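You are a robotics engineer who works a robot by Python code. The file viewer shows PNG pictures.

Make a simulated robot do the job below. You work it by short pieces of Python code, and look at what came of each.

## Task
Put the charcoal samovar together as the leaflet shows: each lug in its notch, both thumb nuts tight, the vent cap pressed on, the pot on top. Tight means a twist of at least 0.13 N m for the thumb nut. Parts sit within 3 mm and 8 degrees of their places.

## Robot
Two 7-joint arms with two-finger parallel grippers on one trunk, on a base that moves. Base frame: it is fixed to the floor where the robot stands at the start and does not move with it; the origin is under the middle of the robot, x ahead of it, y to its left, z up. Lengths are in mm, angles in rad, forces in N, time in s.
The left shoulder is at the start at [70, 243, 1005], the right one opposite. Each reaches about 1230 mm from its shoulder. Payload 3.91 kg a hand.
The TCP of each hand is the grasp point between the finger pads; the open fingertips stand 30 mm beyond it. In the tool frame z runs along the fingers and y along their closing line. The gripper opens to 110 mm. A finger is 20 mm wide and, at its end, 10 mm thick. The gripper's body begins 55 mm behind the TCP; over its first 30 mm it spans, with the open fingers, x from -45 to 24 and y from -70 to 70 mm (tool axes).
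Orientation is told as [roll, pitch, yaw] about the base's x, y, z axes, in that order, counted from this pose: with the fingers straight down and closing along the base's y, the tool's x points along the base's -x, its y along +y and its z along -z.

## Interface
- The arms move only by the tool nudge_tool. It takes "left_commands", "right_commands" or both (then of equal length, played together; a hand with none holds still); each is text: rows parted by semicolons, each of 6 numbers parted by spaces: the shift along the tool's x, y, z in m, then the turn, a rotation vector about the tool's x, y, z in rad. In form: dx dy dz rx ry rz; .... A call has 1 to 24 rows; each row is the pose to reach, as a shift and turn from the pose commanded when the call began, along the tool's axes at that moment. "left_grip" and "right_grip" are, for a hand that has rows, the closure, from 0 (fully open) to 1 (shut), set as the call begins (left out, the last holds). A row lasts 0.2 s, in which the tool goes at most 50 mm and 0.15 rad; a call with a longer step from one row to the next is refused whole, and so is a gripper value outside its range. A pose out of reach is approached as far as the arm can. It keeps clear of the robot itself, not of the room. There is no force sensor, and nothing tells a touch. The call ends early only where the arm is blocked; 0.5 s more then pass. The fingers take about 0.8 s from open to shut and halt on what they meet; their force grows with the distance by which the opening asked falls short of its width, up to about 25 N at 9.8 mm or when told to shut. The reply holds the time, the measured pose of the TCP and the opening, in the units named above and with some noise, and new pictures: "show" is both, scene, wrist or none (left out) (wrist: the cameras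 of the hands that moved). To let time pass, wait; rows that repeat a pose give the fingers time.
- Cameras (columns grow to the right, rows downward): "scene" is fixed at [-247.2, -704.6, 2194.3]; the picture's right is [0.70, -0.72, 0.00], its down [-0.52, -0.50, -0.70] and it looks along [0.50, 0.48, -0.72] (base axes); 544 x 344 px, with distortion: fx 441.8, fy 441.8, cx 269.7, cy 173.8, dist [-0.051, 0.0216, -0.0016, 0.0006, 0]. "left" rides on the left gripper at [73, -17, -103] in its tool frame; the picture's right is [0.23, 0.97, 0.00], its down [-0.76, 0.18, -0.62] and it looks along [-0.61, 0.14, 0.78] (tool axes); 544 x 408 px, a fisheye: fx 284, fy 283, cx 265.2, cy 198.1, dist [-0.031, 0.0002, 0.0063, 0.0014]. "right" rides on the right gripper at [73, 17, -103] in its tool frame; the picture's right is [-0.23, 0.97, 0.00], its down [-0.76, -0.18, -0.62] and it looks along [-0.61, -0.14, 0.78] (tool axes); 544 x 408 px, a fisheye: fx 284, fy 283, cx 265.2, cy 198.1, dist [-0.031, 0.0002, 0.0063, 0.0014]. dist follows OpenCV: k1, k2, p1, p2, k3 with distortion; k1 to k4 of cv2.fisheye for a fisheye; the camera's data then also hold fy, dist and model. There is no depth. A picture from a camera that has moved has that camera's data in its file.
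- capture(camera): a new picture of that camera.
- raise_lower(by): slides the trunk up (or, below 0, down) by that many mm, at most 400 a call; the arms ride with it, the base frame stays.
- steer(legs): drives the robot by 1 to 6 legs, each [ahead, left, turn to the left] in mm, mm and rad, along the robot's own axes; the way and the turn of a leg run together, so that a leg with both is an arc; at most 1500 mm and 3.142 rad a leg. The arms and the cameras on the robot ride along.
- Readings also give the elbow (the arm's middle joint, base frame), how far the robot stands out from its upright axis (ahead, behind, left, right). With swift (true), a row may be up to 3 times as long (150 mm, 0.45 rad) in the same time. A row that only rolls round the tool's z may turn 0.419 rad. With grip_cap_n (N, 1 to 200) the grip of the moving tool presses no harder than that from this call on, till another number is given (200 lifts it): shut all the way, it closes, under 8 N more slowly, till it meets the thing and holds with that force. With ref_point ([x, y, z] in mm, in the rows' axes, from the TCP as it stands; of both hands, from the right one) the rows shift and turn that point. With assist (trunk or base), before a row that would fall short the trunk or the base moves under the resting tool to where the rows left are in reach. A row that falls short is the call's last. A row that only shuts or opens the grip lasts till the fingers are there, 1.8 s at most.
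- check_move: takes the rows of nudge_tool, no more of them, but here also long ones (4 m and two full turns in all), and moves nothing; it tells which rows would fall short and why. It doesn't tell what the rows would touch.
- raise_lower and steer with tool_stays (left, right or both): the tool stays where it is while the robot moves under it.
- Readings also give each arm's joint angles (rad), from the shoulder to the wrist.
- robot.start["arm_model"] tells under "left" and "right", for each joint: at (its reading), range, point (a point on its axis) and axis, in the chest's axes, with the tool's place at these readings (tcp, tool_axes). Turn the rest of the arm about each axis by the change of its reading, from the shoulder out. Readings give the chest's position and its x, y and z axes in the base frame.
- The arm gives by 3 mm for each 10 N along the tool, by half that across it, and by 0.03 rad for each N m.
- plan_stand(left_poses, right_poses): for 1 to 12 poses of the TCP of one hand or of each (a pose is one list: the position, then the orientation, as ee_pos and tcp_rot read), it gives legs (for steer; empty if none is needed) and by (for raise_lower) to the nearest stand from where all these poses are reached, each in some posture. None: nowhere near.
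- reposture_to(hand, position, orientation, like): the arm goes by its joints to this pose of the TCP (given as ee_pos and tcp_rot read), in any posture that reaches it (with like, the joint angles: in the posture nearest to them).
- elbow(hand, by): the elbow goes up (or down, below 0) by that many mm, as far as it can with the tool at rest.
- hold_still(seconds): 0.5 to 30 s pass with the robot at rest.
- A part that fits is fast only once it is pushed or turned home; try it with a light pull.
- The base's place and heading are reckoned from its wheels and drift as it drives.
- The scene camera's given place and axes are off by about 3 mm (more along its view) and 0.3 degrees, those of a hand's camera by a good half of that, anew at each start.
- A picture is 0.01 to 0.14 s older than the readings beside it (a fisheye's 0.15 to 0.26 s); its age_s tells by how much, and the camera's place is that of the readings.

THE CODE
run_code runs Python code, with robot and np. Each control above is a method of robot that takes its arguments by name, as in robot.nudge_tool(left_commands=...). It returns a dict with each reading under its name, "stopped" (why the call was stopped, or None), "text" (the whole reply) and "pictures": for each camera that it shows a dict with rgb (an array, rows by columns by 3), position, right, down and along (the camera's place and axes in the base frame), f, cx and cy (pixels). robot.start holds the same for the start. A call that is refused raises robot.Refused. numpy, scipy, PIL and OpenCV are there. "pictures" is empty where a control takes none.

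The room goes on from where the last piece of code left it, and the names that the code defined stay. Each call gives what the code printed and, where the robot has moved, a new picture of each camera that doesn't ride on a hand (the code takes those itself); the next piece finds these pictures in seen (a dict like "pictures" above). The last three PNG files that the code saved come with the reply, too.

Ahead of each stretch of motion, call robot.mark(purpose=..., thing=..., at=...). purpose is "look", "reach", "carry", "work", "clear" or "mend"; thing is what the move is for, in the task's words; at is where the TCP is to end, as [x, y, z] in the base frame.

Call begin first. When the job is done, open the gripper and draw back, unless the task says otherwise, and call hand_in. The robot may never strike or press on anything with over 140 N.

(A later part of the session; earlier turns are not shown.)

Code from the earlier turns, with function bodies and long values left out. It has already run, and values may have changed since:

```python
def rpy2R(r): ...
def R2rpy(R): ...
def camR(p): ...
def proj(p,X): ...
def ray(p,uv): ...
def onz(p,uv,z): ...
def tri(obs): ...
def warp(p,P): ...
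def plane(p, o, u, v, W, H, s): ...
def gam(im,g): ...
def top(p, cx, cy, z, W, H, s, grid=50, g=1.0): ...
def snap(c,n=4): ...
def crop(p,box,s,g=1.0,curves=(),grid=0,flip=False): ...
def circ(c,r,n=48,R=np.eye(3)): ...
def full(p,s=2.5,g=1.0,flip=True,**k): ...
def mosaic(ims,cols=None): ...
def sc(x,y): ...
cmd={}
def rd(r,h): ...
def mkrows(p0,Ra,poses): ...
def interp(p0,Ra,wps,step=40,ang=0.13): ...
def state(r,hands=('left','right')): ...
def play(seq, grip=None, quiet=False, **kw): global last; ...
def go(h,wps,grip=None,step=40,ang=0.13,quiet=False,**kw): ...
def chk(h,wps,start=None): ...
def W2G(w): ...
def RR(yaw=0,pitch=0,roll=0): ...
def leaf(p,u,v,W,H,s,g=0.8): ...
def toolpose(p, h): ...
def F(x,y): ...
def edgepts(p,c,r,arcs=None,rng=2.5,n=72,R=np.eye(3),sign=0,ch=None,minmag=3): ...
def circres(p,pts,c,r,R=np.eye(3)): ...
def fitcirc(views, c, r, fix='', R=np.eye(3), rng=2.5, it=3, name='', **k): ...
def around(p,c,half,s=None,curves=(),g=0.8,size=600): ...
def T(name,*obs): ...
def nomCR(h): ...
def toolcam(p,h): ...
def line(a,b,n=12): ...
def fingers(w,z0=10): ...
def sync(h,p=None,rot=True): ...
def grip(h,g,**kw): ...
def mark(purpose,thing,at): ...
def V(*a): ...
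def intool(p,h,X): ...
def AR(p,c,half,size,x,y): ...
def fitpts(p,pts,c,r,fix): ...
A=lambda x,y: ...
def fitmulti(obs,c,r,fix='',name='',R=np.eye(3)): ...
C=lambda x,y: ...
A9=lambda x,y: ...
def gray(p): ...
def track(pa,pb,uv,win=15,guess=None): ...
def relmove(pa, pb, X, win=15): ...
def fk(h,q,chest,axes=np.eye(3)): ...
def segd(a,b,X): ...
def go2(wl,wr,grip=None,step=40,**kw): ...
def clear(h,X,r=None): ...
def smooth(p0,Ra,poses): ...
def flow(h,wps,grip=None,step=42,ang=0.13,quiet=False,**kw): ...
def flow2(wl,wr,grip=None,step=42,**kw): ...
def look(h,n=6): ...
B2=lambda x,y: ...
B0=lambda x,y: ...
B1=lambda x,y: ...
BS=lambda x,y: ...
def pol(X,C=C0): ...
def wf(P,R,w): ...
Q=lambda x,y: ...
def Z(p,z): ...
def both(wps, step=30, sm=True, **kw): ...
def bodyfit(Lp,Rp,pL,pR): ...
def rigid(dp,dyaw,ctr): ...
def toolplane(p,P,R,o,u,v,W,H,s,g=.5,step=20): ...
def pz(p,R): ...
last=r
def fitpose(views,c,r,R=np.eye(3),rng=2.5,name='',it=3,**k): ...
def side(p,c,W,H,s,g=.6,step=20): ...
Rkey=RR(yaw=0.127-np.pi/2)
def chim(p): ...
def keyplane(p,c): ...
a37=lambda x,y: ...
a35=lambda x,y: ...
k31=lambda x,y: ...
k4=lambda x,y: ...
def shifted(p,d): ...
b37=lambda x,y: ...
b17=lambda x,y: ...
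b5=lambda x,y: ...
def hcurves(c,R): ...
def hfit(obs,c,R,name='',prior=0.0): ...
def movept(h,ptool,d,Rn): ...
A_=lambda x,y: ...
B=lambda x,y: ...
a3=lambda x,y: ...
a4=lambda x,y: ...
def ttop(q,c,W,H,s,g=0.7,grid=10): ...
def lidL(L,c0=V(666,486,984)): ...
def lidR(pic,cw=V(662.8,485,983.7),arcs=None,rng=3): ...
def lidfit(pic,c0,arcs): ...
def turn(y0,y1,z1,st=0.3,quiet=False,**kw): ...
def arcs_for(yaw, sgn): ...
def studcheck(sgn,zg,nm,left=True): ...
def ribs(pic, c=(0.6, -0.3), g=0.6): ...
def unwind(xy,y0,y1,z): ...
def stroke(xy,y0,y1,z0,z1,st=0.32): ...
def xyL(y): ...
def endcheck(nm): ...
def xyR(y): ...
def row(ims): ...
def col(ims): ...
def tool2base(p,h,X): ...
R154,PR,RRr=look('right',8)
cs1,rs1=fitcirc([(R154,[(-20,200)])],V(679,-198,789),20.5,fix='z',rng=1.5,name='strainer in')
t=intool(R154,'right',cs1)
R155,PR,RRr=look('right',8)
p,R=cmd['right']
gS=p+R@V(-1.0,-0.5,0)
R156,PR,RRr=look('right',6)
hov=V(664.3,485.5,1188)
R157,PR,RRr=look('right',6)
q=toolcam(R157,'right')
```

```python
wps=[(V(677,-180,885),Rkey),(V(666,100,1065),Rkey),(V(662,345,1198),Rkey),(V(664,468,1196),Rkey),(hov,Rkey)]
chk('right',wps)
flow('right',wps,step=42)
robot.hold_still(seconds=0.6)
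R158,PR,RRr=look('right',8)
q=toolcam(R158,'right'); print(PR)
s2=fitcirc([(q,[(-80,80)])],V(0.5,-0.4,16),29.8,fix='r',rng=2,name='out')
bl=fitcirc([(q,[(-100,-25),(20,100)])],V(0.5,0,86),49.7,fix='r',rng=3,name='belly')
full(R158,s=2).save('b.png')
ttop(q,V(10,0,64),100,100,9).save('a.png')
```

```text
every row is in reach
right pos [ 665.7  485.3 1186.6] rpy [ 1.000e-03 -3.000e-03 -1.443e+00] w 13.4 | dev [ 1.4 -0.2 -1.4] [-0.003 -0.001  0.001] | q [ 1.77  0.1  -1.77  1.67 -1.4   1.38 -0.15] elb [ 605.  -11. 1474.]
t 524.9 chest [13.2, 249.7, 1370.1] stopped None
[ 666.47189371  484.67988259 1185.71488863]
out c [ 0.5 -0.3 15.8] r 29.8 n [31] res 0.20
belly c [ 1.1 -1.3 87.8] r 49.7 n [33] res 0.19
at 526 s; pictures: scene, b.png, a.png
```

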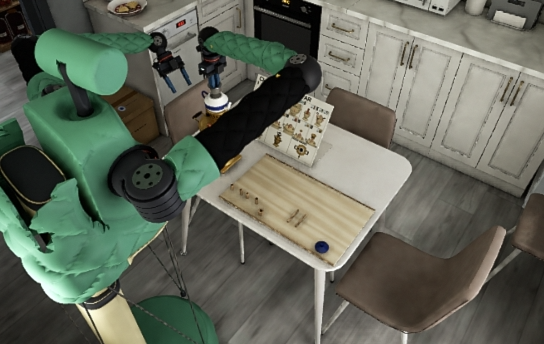

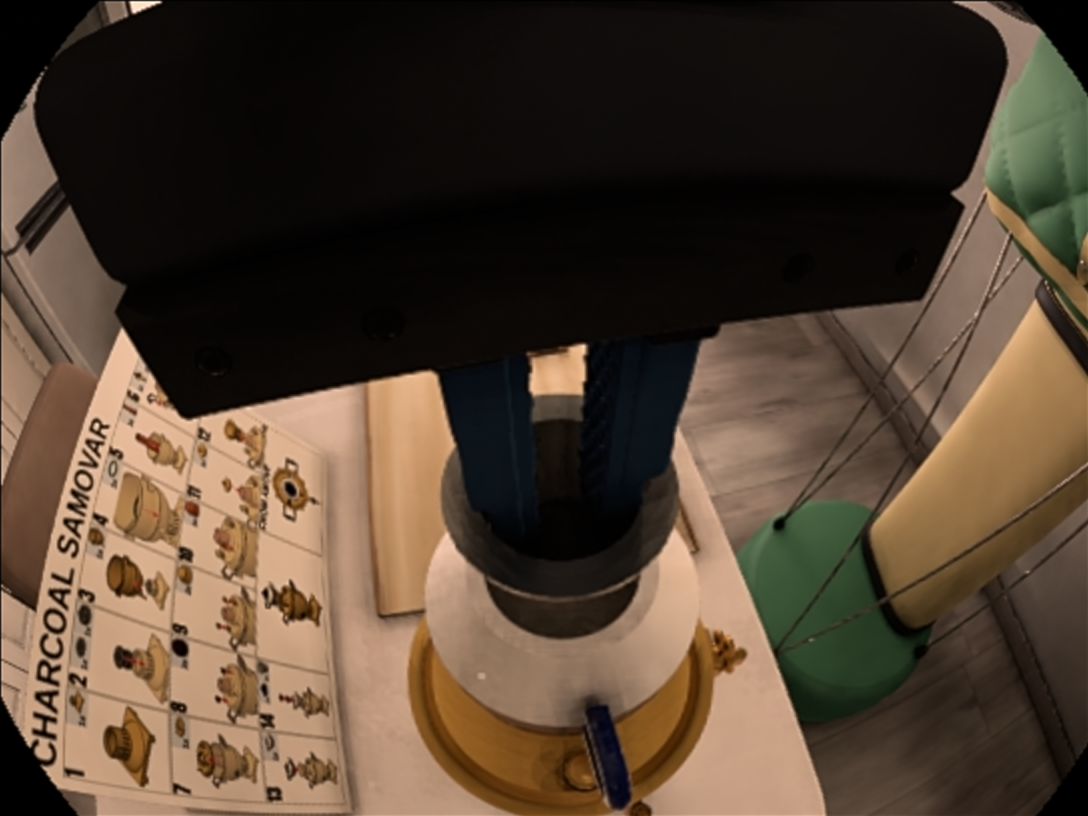

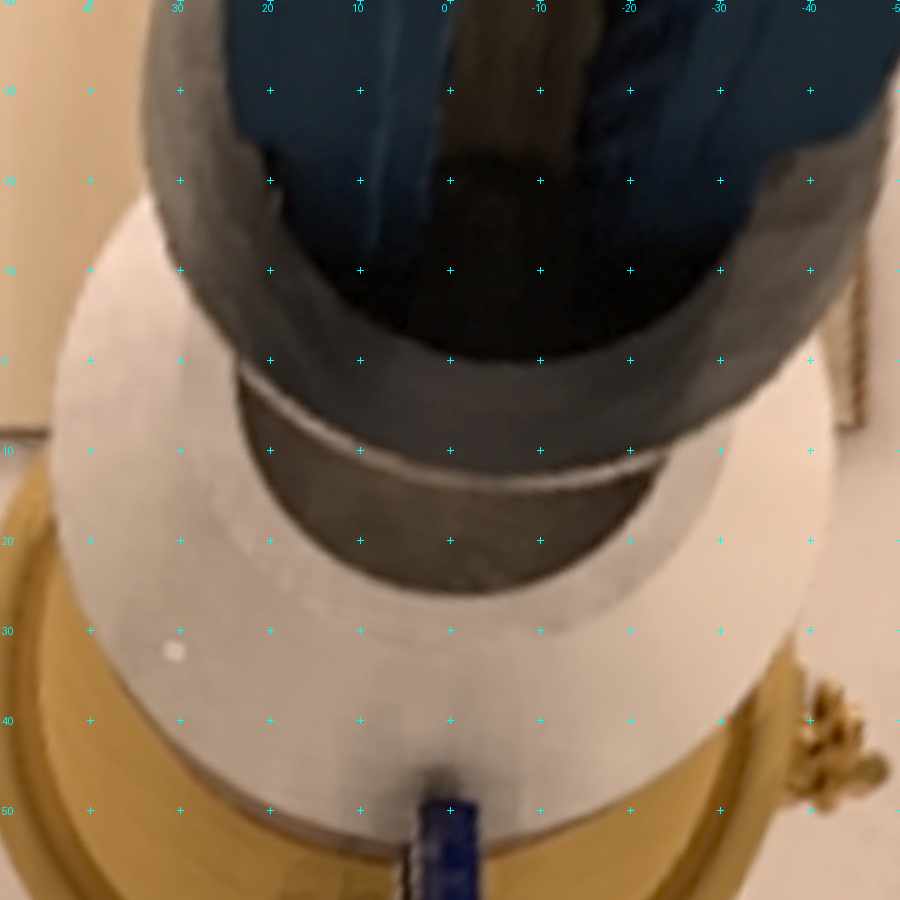

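```python
mo=fitcirc([(q,[(-60,80)])],V(1.0,-1.3,64.8),25.1,fix='z',rng=2,name='mouth')
p,R=cmd['right']
p6=p+R@V(mo[0][0]-0.5,mo[0][1]+0.3,0)
mark('carry','strainer',Z(p6,1142))
play({'right':[(Z(p6,z),Rkey) for z in (1180,1170,1160,1152,1146)]})
robot.hold_still(seconds=0.5)
R159,PR,RRr=look('right',8)
q=toolcam(R159,'right'); print(PR)
s2=fitcirc([(q,[(-80,80)])],V(0.5,-0.4,16),29.8,fix='r',rng=1.5,name='out')
bl=fitcirc([(q,[(-100,-25),(20,100)])],V(0.5,-0.3,45.8),49.7,fix='r',rng=3,name='belly')
ttop(q,V(10,0,22),100,100,9).save('a.png')
```

```text
mouth c [ 1.  -1.2 64.8] r 25.2 n [29] res 0.02
right pos [ 664.3  486.6 1145.4] rpy [ 3.000e-03 -1.000e-03 -1.443e+00] w 13.5 | dev [ 1.   0.7 -0.6] [-0.001 -0.003  0.001] | q [ 1.73  0.09 -1.8   1.67 -1.44  1.34 -0.14] elb [ 607.   -8. 1449.]
t 527.7 chest [13.2, 249.4, 1370.2] stopped None
[ 664.10506982  486.46083763 1144.91713636]
out c [ 0.4 -0.5 16.5] r 29.8 n [29] res 0.17
belly c [-0.7  0.4 45.5] r 49.7 n [33] res 0.21
at 529 s; pictures: scene, a.png
```

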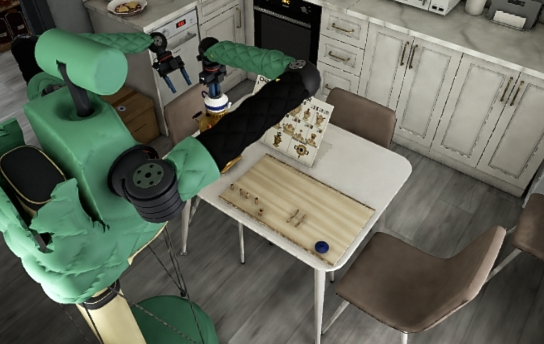

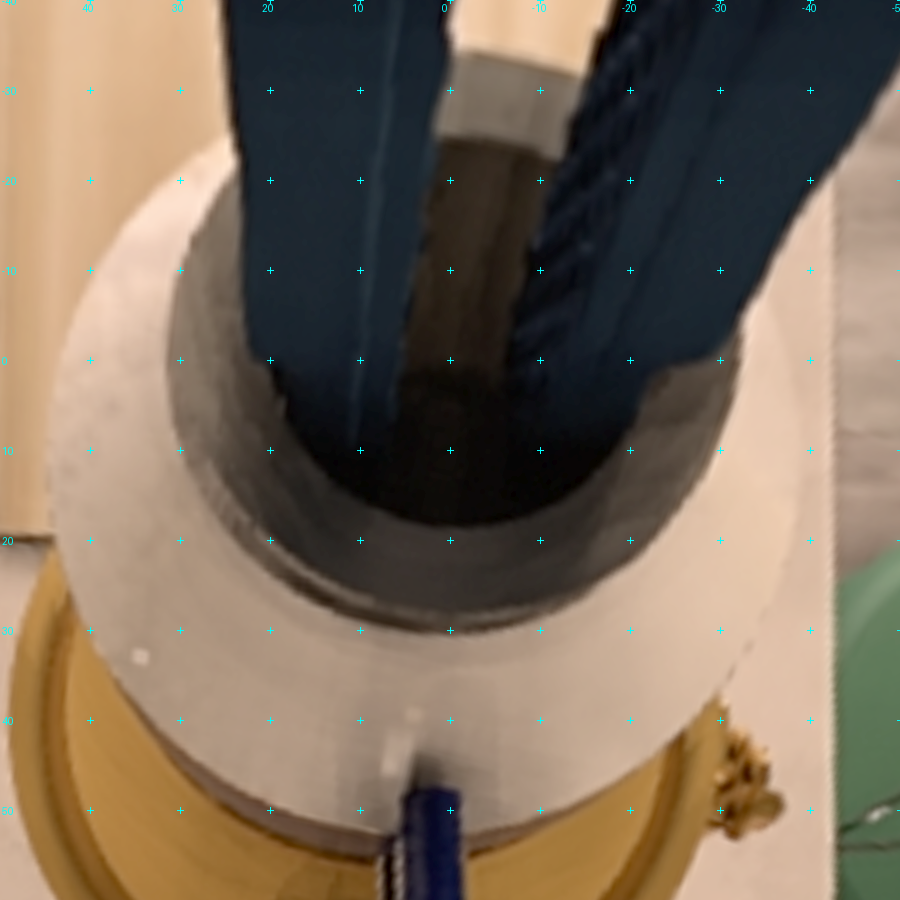

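```python
p,R=cmd['right']
p6=p+R@V(-1.0,0.8,0)
play({'right':[(Z(p6,z),Rkey) for z in (1144,1142.3,1142.3)]},quiet=True)
mark('clear','strainer',Z(p6,1180))
play({'right':[(Z(p6,z),Rkey) for z in (1142.3,1142.3,1143,1150,1165,1182)]},{'right':W2G(2)},grip_cap_n=200)
robot.hold_still(seconds=0.5)
R160,PR,RRr=look('right',8)
q=toolcam(R160,'right'); print(PR)
s2=fitcirc([(q,[(-110,110)])],V(0.3,-0.3,56),20.6,fix='r',rng=2,name='in')
s2=fitcirc([(q,[(-110,110)])],V(0.3,-0.3,56),29.7,fix='r',rng=1.5,name='out')
bl=fitcirc([(q,[(-100,-25),(20,100)])],V(0.3,-0.3,81.5),49.7,fix='r',rng=3,name='belly')
ttop(q,V(10,0,56),100,100,9).save('a.png')
```

```text
right pos [ 662.7  484.8 1180.5] rpy [-1.000e-03 -3.000e-03 -1.443e+00] w 0.0 | dev [-1.6 -0.2 -1.5] [-0.003  0.001  0.001] | q [ 1.76  0.09 -1.76  1.67 -1.4   1.38 -0.15] elb [ 606.  -11. 1468.]
t 533.7 chest [12.7, 249.3, 1370.1] stopped None
[ 664.36333098  485.07947065 1180.23256864]
in c [ 1.1  0.8 57.4] r 20.6 n [45] res 0.10
out c [ 4.   0.7 54.9] r 29.7 n [37] res 0.24
belly c [ 1.6  1.  81.7] r 49.7 n [33] res 0.17
at 534 s; pictures: scene, a.png
```

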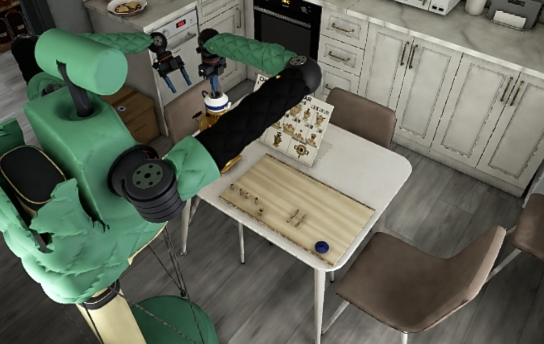

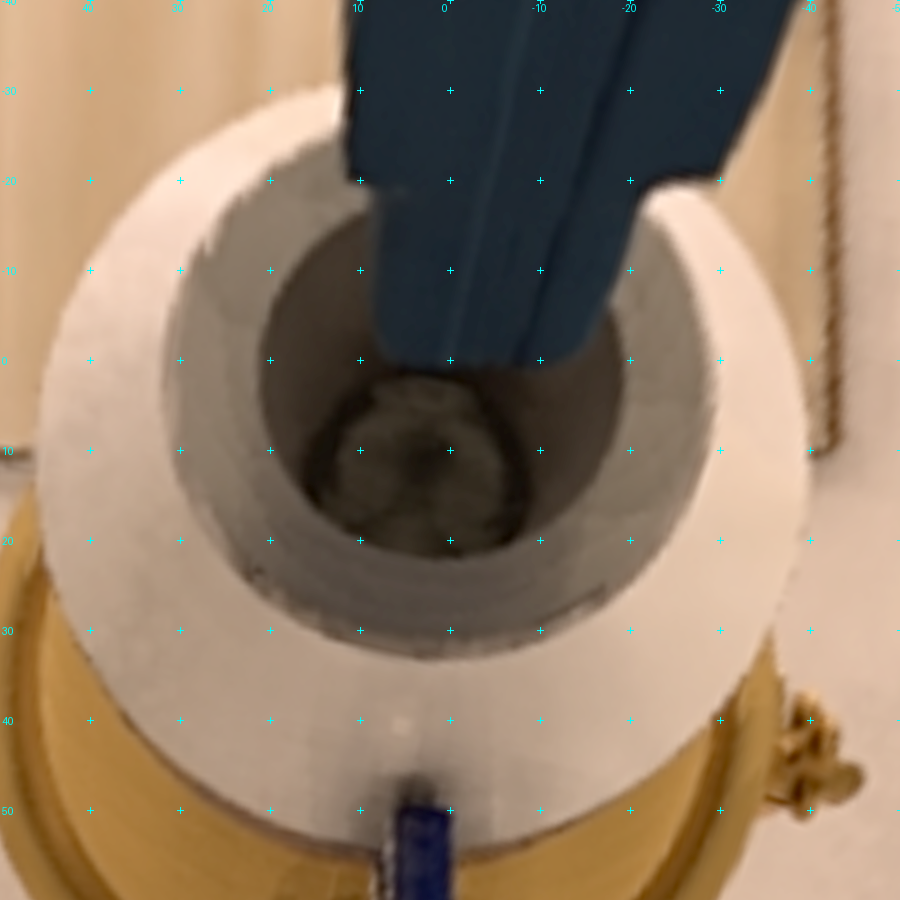

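```python
hovL=V(606,-166,828)
mark('reach','pot lid',hovL)
wps=[(V(658,390,1182),Rkey),(V(640,170,1075),Rkey),(V(610,-120,890),Rkey),(V(606,-163,845),Rkey),(hovL,Rkey)]
chk('right',wps)
flow('right',wps,grip=W2G(36),step=45)
robot.hold_still(seconds=0.5)
R161,PR,RRr=look('right',8)
q=toolcam(R161,'right'); print(PR)
cl1=fitcirc([R161],V(606,-166,764.4),28.1,fix='z',rng=4,name='lid')
cl2=fitcirc([R161],cl1[0],28.1,fix='r',rng=2,name='lid')
row([top(R161,606,-166,764.4,70,70,11,grid=10,g=.55),side(R161,Z(cl1[0],775),70,70,11,step=10,g=.55)]).save('a.png')
```

```text
every row is in reach
right pos [ 606.3 -166.   826.7] rpy [ 1.000e-03 -1.000e-03 -1.443e+00] w 36.1 | dev [ 0.3  0.  -1.3] [-0.001 -0.001  0.001] | q [ 1.44  1.12 -2.14  1.93 -1.92  0.96 -0.75] elb [ 335. -472. 1317.]
t 538.9 chest [9.1, 243.1, 1369.4] stopped None
[ 606.7760721  -166.48381188  826.47906553]
lid c [ 605.8 -165.9  764.4] r 28.0 n [63] res 0.11
lid c [ 605.8 -166.   764.1] r 28.1 n [63] res 0.11
at 539 s; pictures: scene, a.png
```

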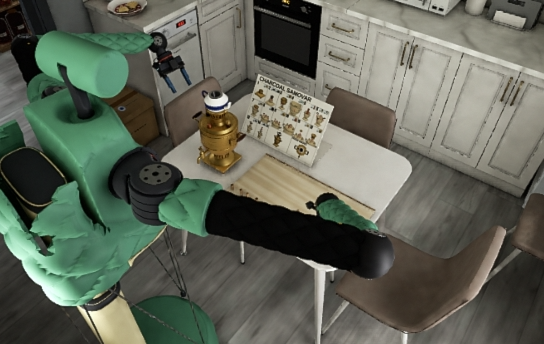

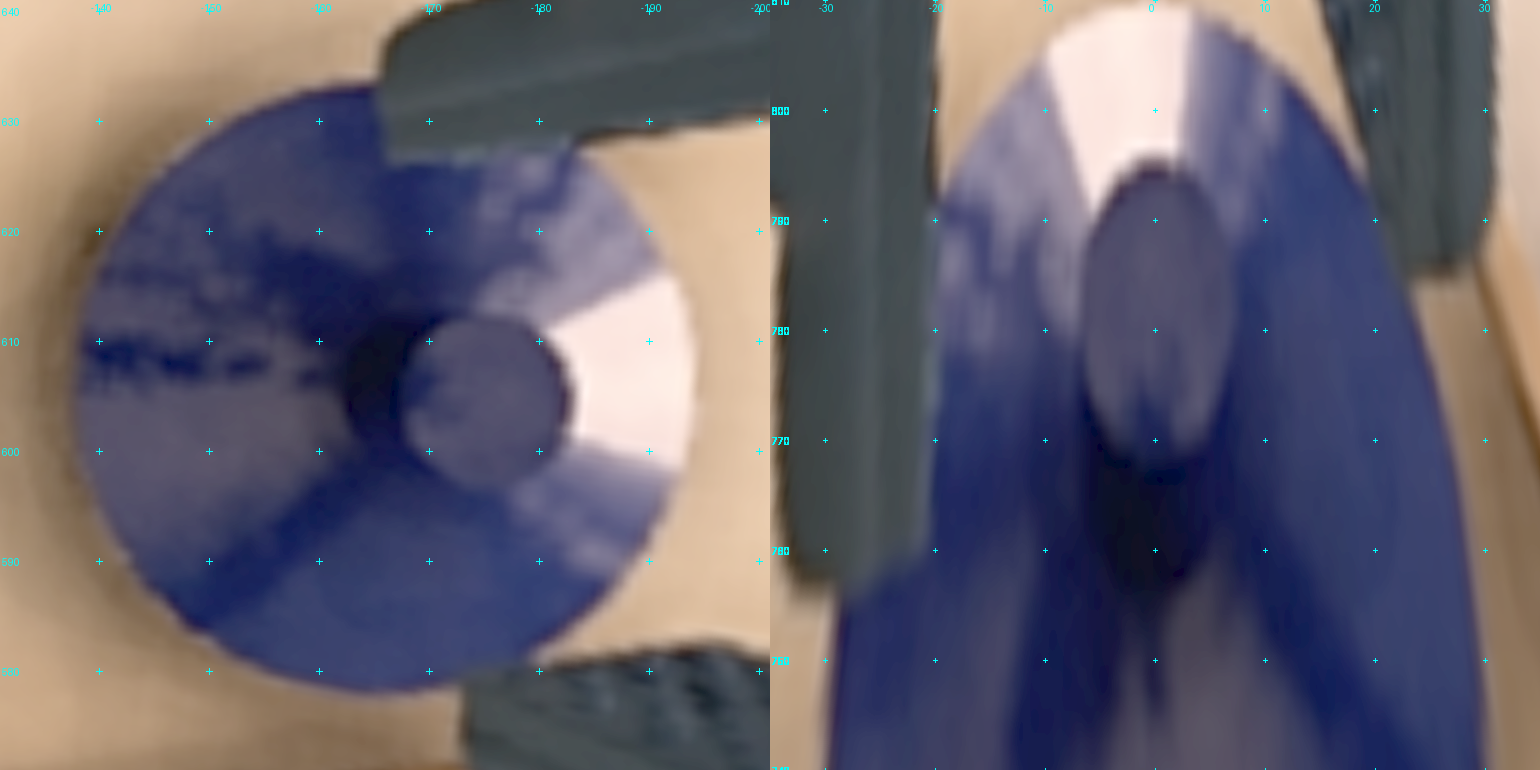

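```python
t=intool(R161,'right',cl1[0]); print(t)
p,R=cmd['right']
gL=p+R@V(t[0]-1.0,t[1],0); gL[2]=804.3
mark('reach','pot lid',gL)
play({'right':[(Z(gL,z),Rkey) for z in (820,812,806,804.3)]},{'right':W2G(26)})
robot.hold_still(seconds=0.5)
R162,PR,RRr=look('right',8)
q=toolcam(R162,'right'); print(PR)
l2=fitcirc([(q,[(-55,55),(150,210)])],V(1,0,39),28.1,fix='r',rng=3,name='lid')
ttop(q,V(1,0,39),80,80,10,g=.55).save('a.png')
```

```text
[ 0.79919314 -0.97995604 62.07675556]
right pos [ 605.  -166.9  803. ] rpy [-1.000e-03 -1.000e-03 -1.443e+00] w 25.8 | dev [-0.1 -0.6 -1.3] [-0.001  0.001  0.001] | q [ 1.41  1.1  -2.14  1.9  -1.94  0.93 -0.74] elb [ 342. -466. 1305.]
t 540.6 chest [9.2, 243.2, 1369.4] stopped None
[ 605.66584953 -166.50657898  802.3311789 ]
lid c [ 0.5  0.9 37.9] r 28.1 n [32] res 0.11
at 541 s; pictures: scene, a.png
```

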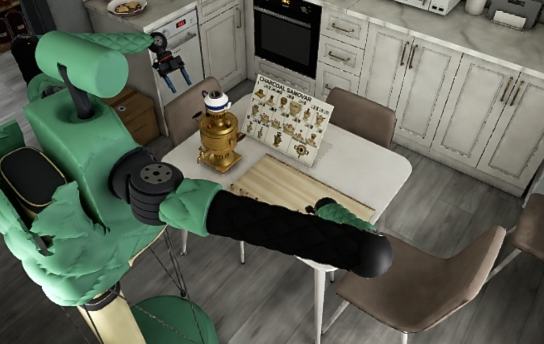

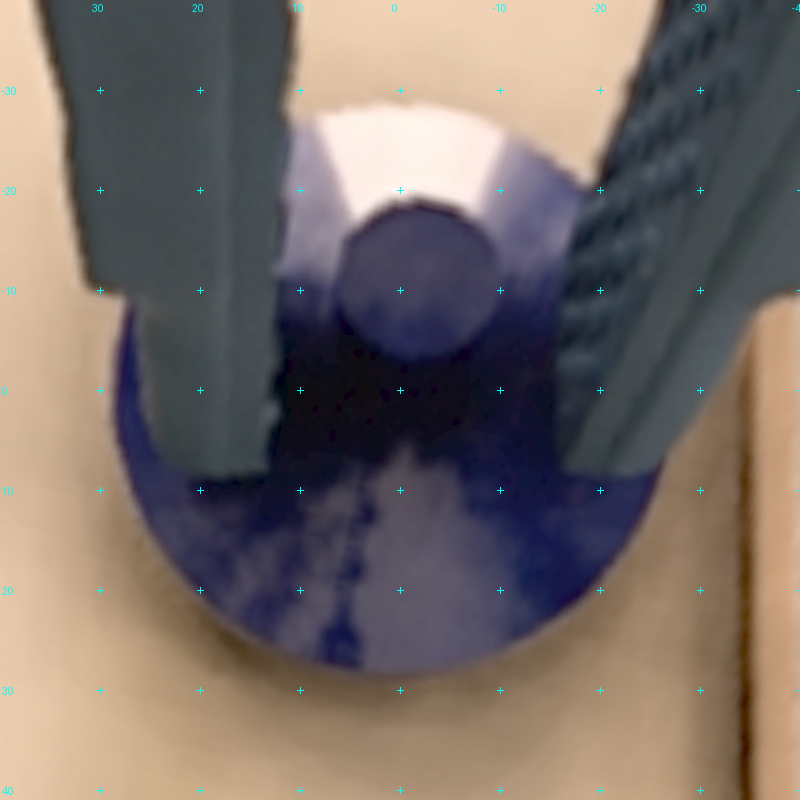

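```python
p,R=cmd['right']
gL=p+R@V(-0.3,0.9,-0.8)
play({'right':[(gL,Rkey)]*5},{'right':1.0},grip_cap_n=20)
hov=V(664.3,485.5,1186)
mark('carry','pot lid',hov)
play({'right':[(gL+V(0,0,z),Rkey) for z in (4,12,26)]})
R163,PR,RRr=look('right',6)
q=toolcam(R163,'right')
l2=fitcirc([(q,[(-130,130),(170,205)])],V(0.8,0,38.6),28.1,fix='r',rng=2.5,name='lid')
ttop(q,V(1,0,39),80,80,10,g=.55).save('a.png')
```

```text
right pos [ 605.4 -166.1  804.3] rpy [ 0.004  0.    -1.444] w 12.8 | dev [-0.6  0.4 -0.8] [ 0.001 -0.004 -0.   ] | q [ 1.41  1.1  -2.14  1.9  -1.94  0.93 -0.74] elb [ 342. -466. 1305.]
t 542.2 chest [9.3, 243.2, 1369.4] stopped None
right pos [ 605.3 -164.4  830.6] rpy [ 0.004 -0.002 -1.444] w 8.6 | dev [-0.7  2.1 -0.5] [-0.001 -0.004 -0.   ] | q [ 1.44  1.12 -2.13  1.94 -1.92  0.96 -0.75] elb [ 332. -474. 1319.]
t 543.3 chest [9.6, 243.3, 1371.7] stopped None
lid c [ 0.6 -0.2 39.9] r 28.1 n [44] res 0.30
at 544 s; pictures: scene, a.png
```

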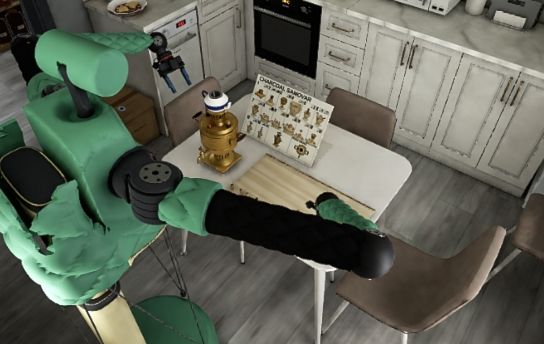

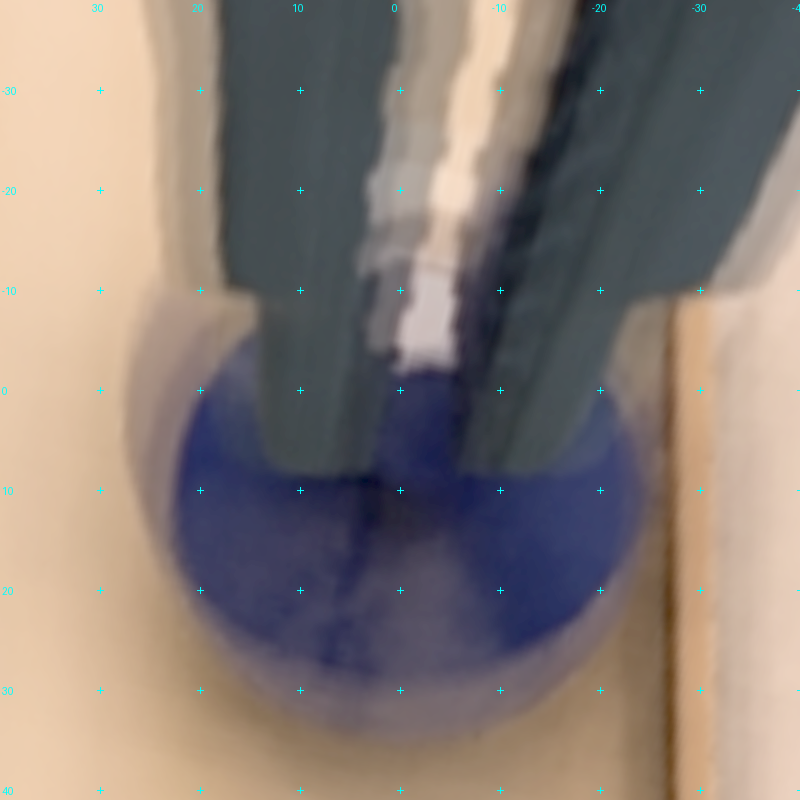

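```python
R164,PR,RRr=look('right',8)
print(PR, last.get('right') if isinstance(last,dict) else None)
full(R164,s=2).save('b.png')
cl1=fitcirc([(R164,[(0,180)])],V(606,-166,764.4),28.1,fix='z',rng=4,name='lid')
row([top(R164,606,-166,764.4,70,70,11,grid=10,g=.55),top(R161,606,-166,764.4,70,70,11,grid=10,g=.55)]).save('a.png')
```

```text
[ 606.26423135 -165.97638003  829.10205957] None
lid c [ 602.3 -169.8  764.4] r 32.0 n [23] res 0.54
at 544 s; pictures: b.png, a.png
```

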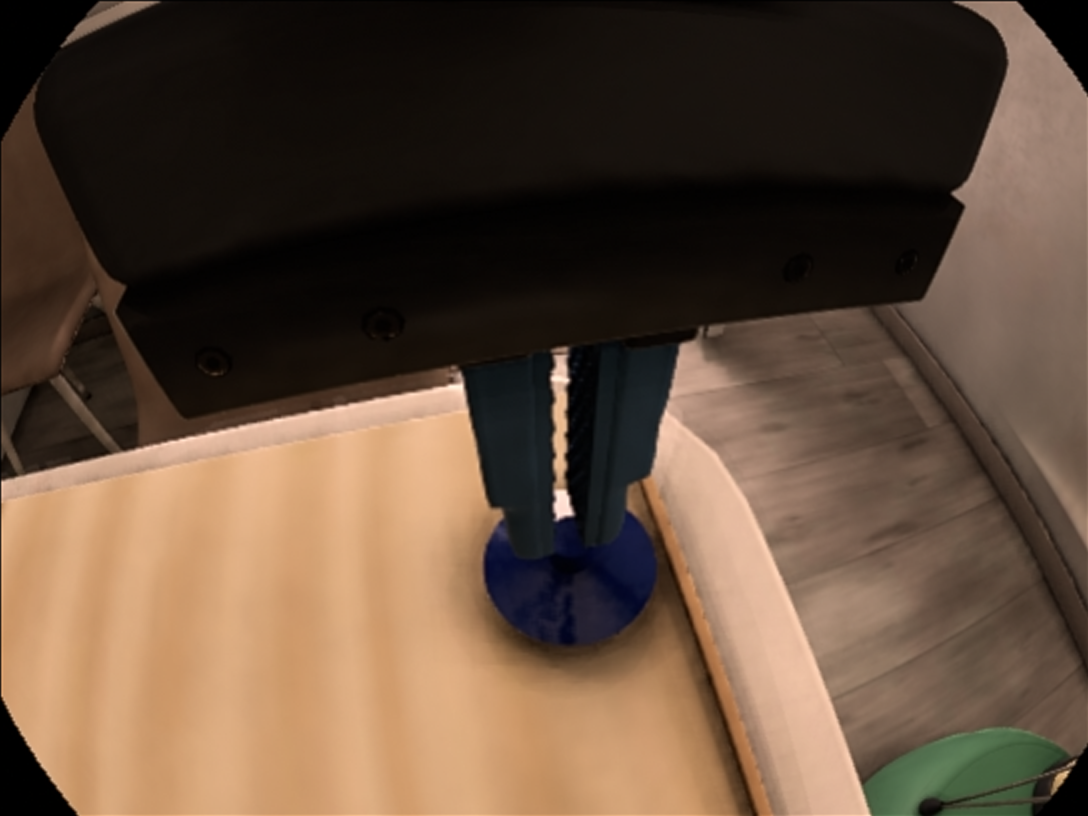

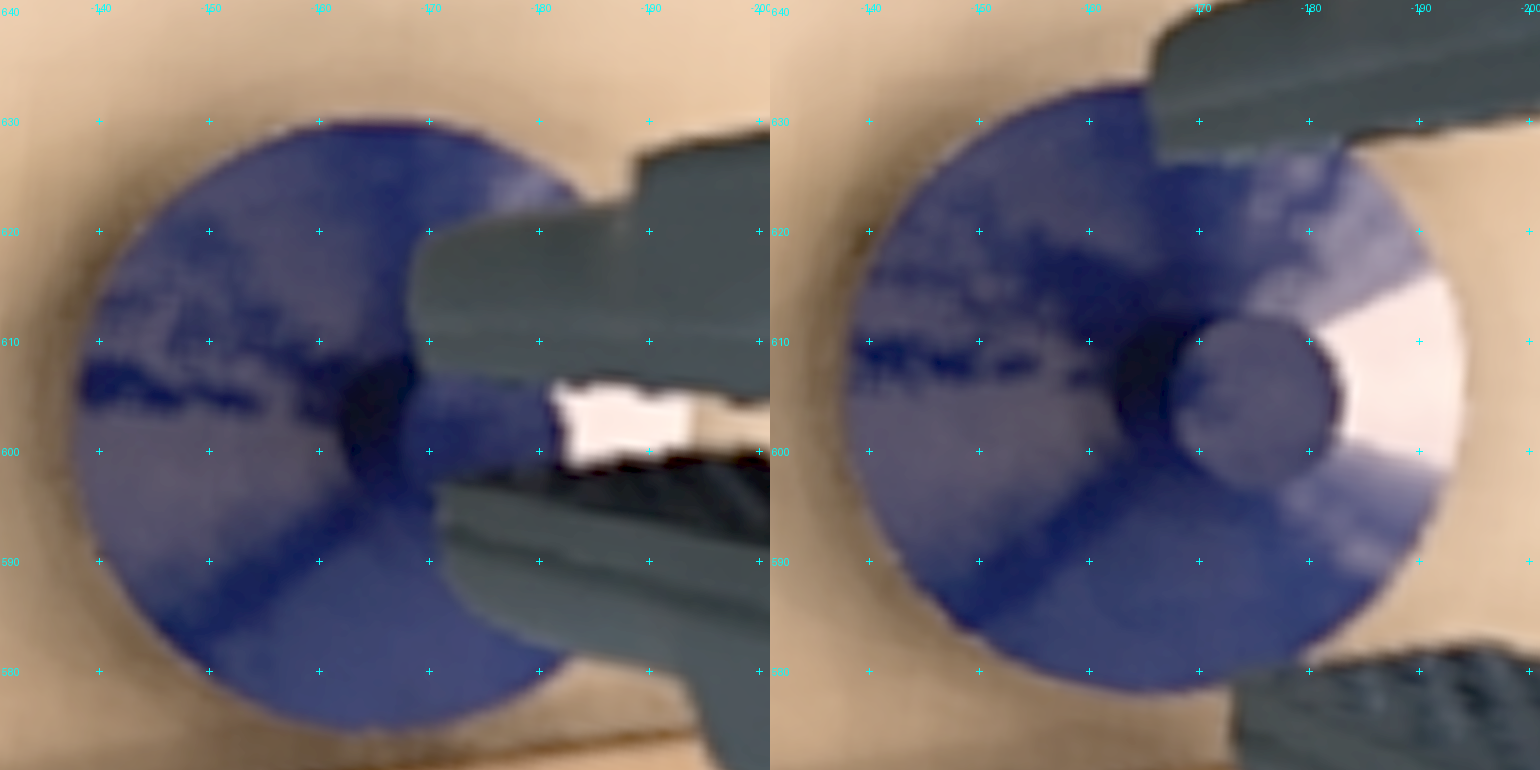

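```python
cl1=fitcirc([(R164,[(-20,200)])],V(602.3,-165.7,764.4),28.1,fix='z',rng=1.5,name='lid')
t=intool(R164,'right',cl1[0]); print(t)
p,R=cmd['right']
gL=p+R@V(t[0]-1.0,t[1],0); gL[2]=804.0
mark('mend','pot lid',gL)
play({'right':[(Z(gL,z),Rkey) for z in (828,823,816,809,805,804.0)]},{'right':W2G(24)},grip_cap_n=200)
robot.hold_still(seconds=0.5)
R165,PR,RRr=look('right',8)
q=toolcam(R165,'right'); print(PR)
l2=fitcirc([(q,[(-55,55),(150,210)])],V(1,0,38),28.1,fix='r',rng=3,name='lid')
row([ttop(q,V(1,0,38),70,70,10,g=.5),ttop(q,V(0,0,20),36,36,20,g=.45,grid=5)]).save('a.png')
```

```text
lid c [ 602.4 -165.5  764.4] r 27.9 n [44] res 0.19
[ 0.93129645 -3.76275656 64.70113404]
right pos [ 600.5 -166.1  803. ] rpy [-0.002 -0.002 -1.443] w 24.0 | dev [-1.8  1.  -1. ] [-0.002  0.002  0.001] | q [ 1.4   1.1  -2.13  1.9  -1.95  0.93 -0.74] elb [ 340. -466. 1304.]
t 545.3 chest [10.1, 243.3, 1371.7] stopped None
[ 601.79979345 -168.90783939  803.00211084]
lid c [ 1.9 -0.2 37.9] r 28.1 n [31] res 0.24
at 546 s; pictures: scene, a.png
```

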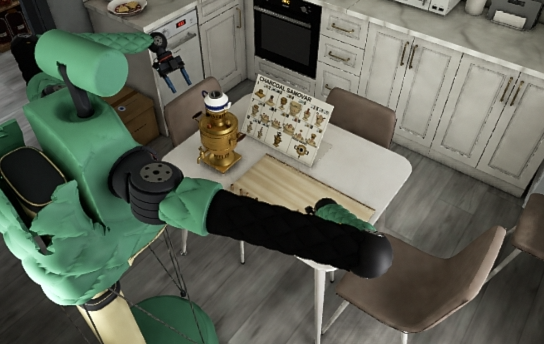

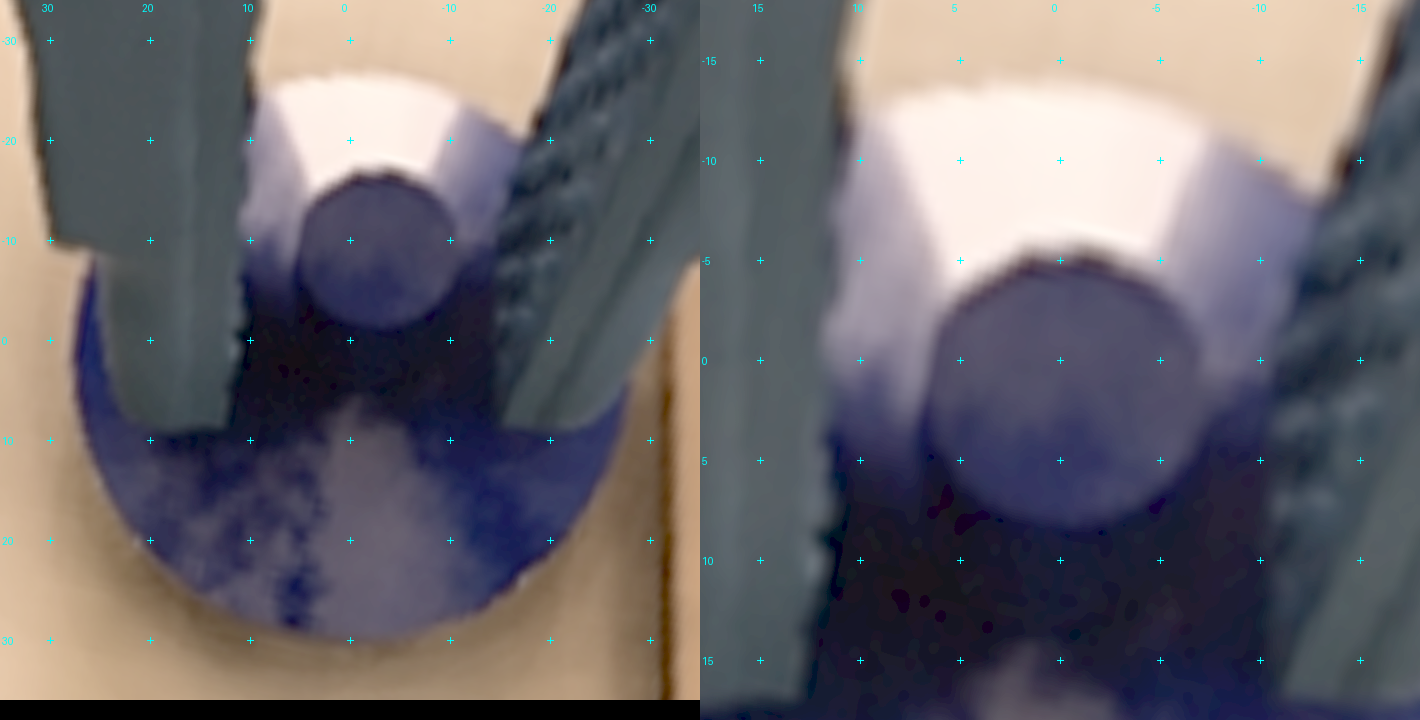

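```python
p,R=cmd['right']
gL=p+R@V(0.6,-0.2,0.3)
play({'right':[(gL,Rkey)]*5},{'right':W2G(10.8)})
def lidnow(n=3):
    Rr,PR,_=look('right',n); q=toolcam(Rr,'right')
    fitcirc([(q,[(-130,130),(170,205)])],V(1,0,38.3),28.1,fix='r',rng=2.5,name='lid')
    return Rr
R166=lidnow()
play({'right':[(gL+V(0,0,z),Rkey) for z in (3,7,7)]})
R167=lidnow()
r=robot.hold_still(seconds=1.5); state(r,['right'])
R168=lidnow()
row([ttop(toolcam(Rr,'right'),V(1,0,38),70,70,9,g=.5) for Rr in (R166,R167,R168)]).save('a.png')
```

```text
right pos [ 602.1 -166.1  802.2] rpy [-0.002 -0.002 -1.443] w 13.2 | dev [ 0.1  0.4 -1.5] [-0.002  0.002  0.001] | q [ 1.4   1.1  -2.13  1.9  -1.94  0.93 -0.74] elb [ 338. -464. 1306.]
t 547.1 chest [10.0, 243.2, 1371.7] stopped None
lid c [ 0.8 -0.1 38.8] r 28.1 n [49] res 0.12
right pos [ 601.4 -167.6  809.4] rpy [-0.002 -0.002 -1.443] w 13.2 | dev [-0.6 -1.1 -1.3] [-0.002  0.002  0.001] | q [ 1.4   1.11 -2.13  1.91 -1.94  0.94 -0.74] elb [ 335. -470. 1311.]
t 547.8 chest [9.9, 243.2, 1371.7] stopped None
lid c [ 0.7 -0.2 38.9] r 28.1 n [53] res 0.20
right pos [ 601.5 -167.6  809.3] rpy [-0.002 -0.002 -1.443] w 13.2 | dev [-0.5 -1.1 -1.4] [-0.002  0.002  0.001] | q [ 1.4   1.11 -2.13  1.91 -1.94  0.94 -0.75] elb [ 335. -470. 1311.]
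t 549.3 chest [10.0, 243.2, 1371.7] stopped None
lid c [ 0.7 -0.1 38.8] r 28.1 n [51] res 0.19
at 549 s; pictures: scene, a.png
```

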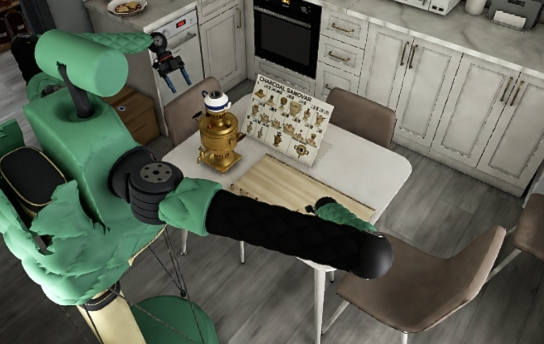

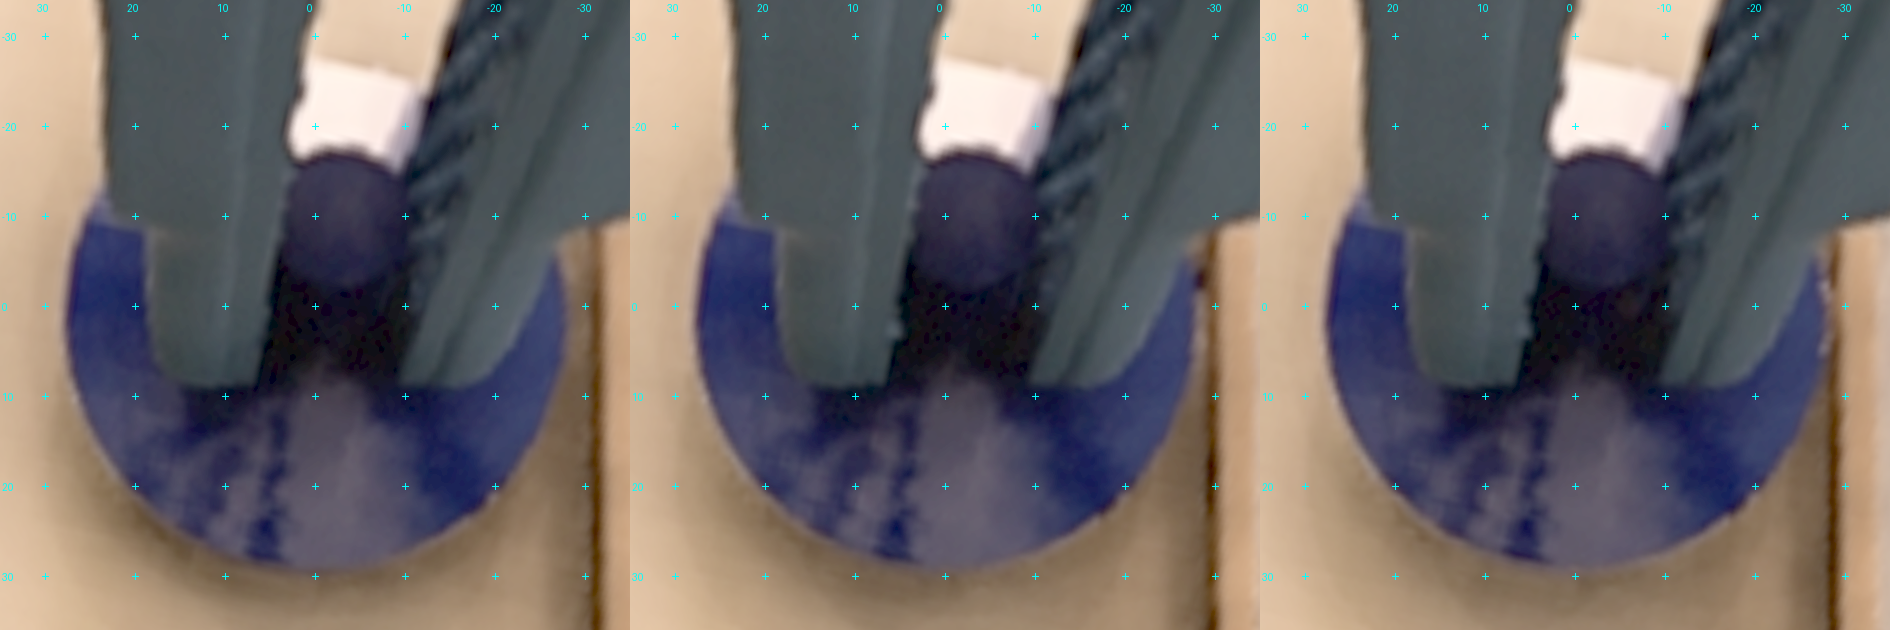

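```python
mark('carry','pot lid',hov)
flow('right',[(V(610,-150,838),Rkey),(V(640,-20,850),Rkey),(V(663,150,872),Rkey)],step=34,quiet=False)
w=last['right']['gripper_width'] if False else None
R169=lidnow()
```

```text
right pos [662.7 151.1 869.6] rpy [ 4.000e-03  1.000e-03 -1.444e+00] w 13.2 | dev [-0.3  1.1 -2.4] [ 0.001 -0.004 -0.   ] | q [ 1.42  0.62 -1.99  1.88 -1.88  1.13 -0.33] elb [ 526. -282. 1288.]
t 552.3 chest [11.4, 246.9, 1369.7] stopped None
lid c [ 1.1 -0.  38.9] r 28.1 n [53] res 0.28
at 552 s; pictures: scene
```

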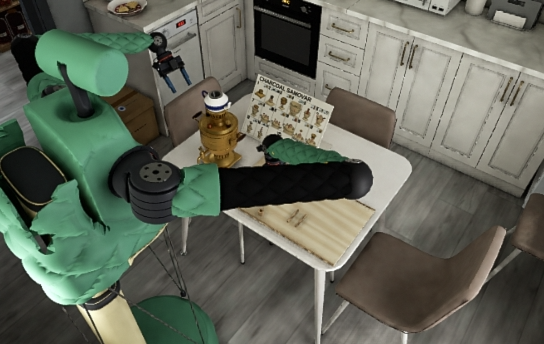

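```python
hov=V(664.8,486,1184)
wps=[(V(667,240,945),Rkey),(V(665,285,1105),Rkey),(V(664,370,1192),Rkey),(V(664.5,468,1192),Rkey),(hov,Rkey)]
chk('right',wps)
flow('right',wps,step=34)
robot.hold_still(seconds=0.6)
R170,PR,RRr=look('right',8)
q=toolcam(R170,'right'); print(PR)
l2=fitcirc([(q,[(-130,130),(170,205)])],V(1,0,38.8),28.1,fix='r',rng=2,name='lid')
bl=fitcirc([(q,[(-100,-25),(20,100)])],V(0.5,0,83.7),49.7,fix='r',rng=3,name='belly')
ttop(q,V(10,0,59),100,100,9).save('a.png')
```

```text
every row is in reach
right pos [ 663.9  485.5 1184.9] rpy [ 4.000e-03  1.000e-03 -1.444e+00] w 13.2 | dev [-0.9 -0.5  0.9] [ 0.001 -0.004 -0.   ] | q [ 1.71  0.11 -1.7   1.68 -1.46  1.44 -0.14] elb [ 609.  -16. 1442.]
t 556.4 chest [12.4, 250.1, 1368.3] stopped None
[ 665.67043732  486.03486945 1184.2138907 ]
lid c [ 2.   0.2 38.2] r 28.1 n [44] res 0.22
belly c [ 1.2  0.8 85.7] r 49.7 n [32] res 0.19
at 557 s; pictures: scene, a.png
```

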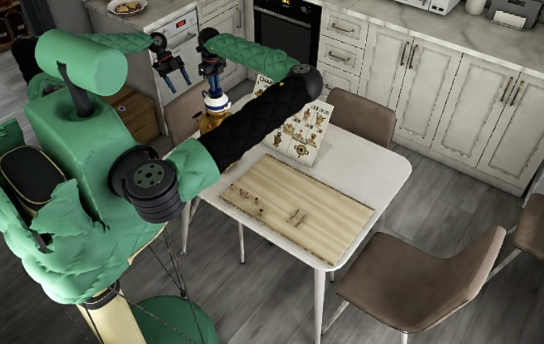

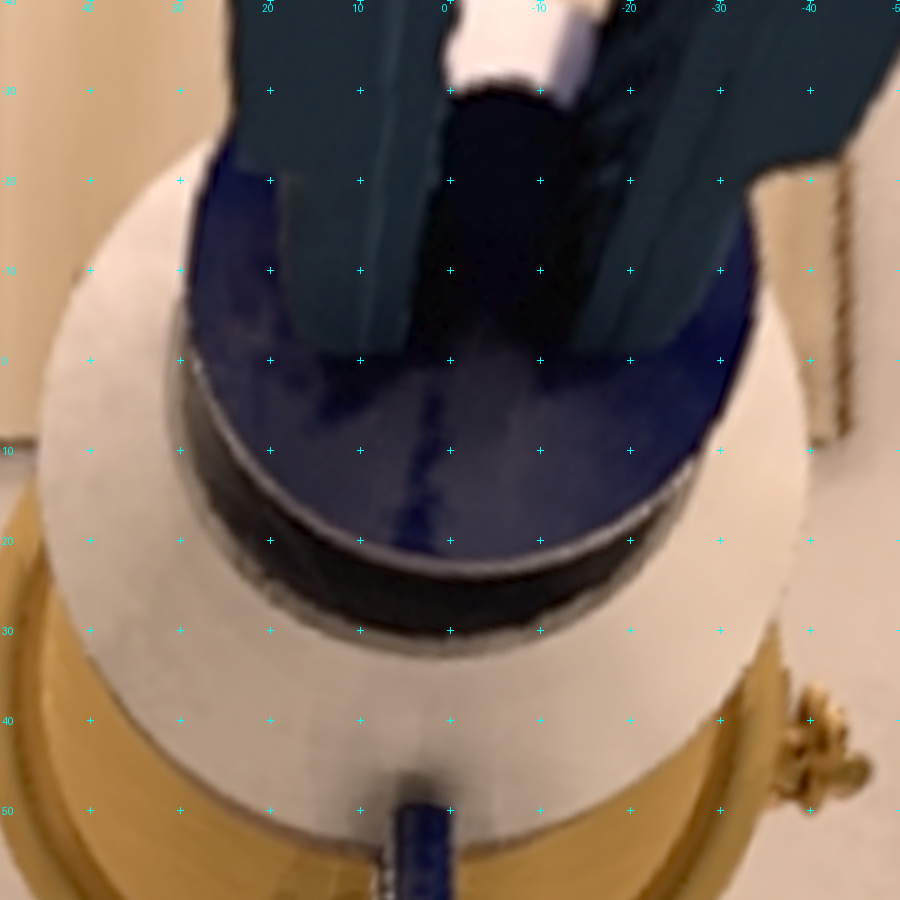

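```python
p,R=cmd['right']
p7=p+R@V(0,0.7,0)
mark('carry','pot lid',Z(p7,1164))
play({'right':[(Z(p7,z),Rkey) for z in (1179,1174,1171)]})
robot.hold_still(seconds=0.5)
R171,PR,RRr=look('right',8)
q=toolcam(R171,'right'); print(PR)
l2=fitcirc([(q,[(-130,-60),(60,130),(170,205)])],V(1,0,38.8),28.1,fix='r',rng=1.5,name='lid')
bl=fitcirc([(q,[(-100,-25),(20,100)])],V(1.2,0,72.7),49.7,fix='r',rng=3,name='belly')
ttop(q,V(10,0,48),100,100,9).save('a.png')
```

```text
right pos [ 664.7  487.  1170.5] rpy [ 4.000e-03  1.000e-03 -1.444e+00] w 13.2 | dev [-0.8  0.9 -0.5] [ 0.001 -0.004 -0.   ] | q [ 1.7   0.1  -1.71  1.67 -1.47  1.43 -0.14] elb [ 612.  -15. 1432.]
t 558.0 chest [12.4, 250.2, 1368.3] stopped None
[ 665.05800967  486.37534333 1171.09226102]
lid c [ 1.3  0.2 37.9] r 28.1 n [26] res 0.28
belly c [ 0.8  0.7 71.3] r 49.7 n [33] res 0.20
at 558 s; pictures: scene, a.png
```

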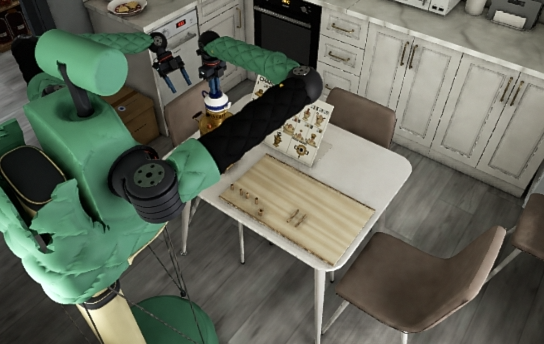

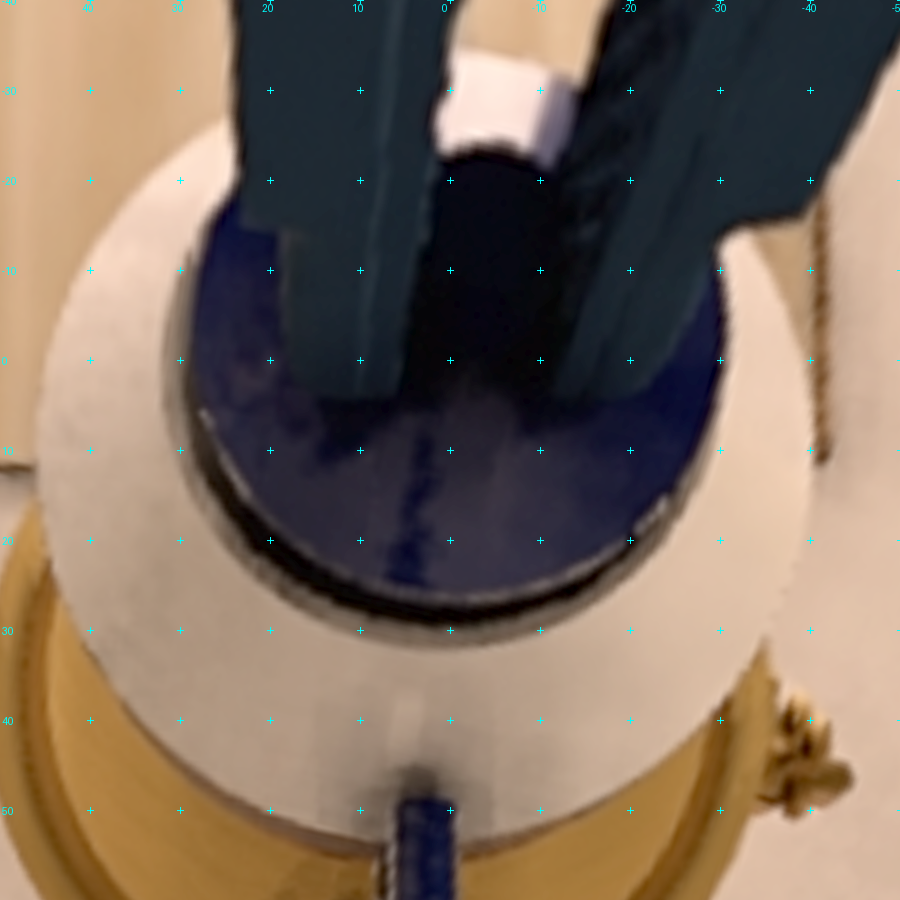

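```python
p,R=cmd['right']
p7=p+R@V(-0.4,0.5,0)
play({'right':[(Z(p7,z),Rkey) for z in (1168,1165.5,1164.3,1164.3)]})
R172,PR,RRr=look('right',8)
q=toolcam(R172,'right'); print(PR)
l2=fitcirc([(q,[(-130,-60),(60,130),(170,205)])],V(1,0,38.8),28.1,fix='r',rng=1.2,name='lid')
bl=fitcirc([(q,[(-100,-25),(20,100)])],V(1.2,0,65),49.7,fix='r',rng=3,name='belly')
ttop(q,V(10,0,41),100,100,9).save('a.png')
```

```text
right pos [ 664.2  485.7 1167.7] rpy [ 5.000e-03  1.000e-03 -1.444e+00] w 13.2 | dev [-1.8 -0.1  3.4] [ 0.002 -0.005 -0.   ] | q [ 1.69  0.1  -1.71  1.67 -1.48  1.42 -0.14] elb [ 612.  -15. 1428.]
t 559.3 chest [11.3, 249.9, 1368.2] stopped None
[ 664.32439512  485.1789918  1167.39896651]
lid c [ 0.5 -0.1 38.4] r 28.1 n [27] res 0.24
belly c [ 1.1  0.7 68.1] r 49.7 n [33] res 0.30
at 559 s; pictures: scene, a.png
```

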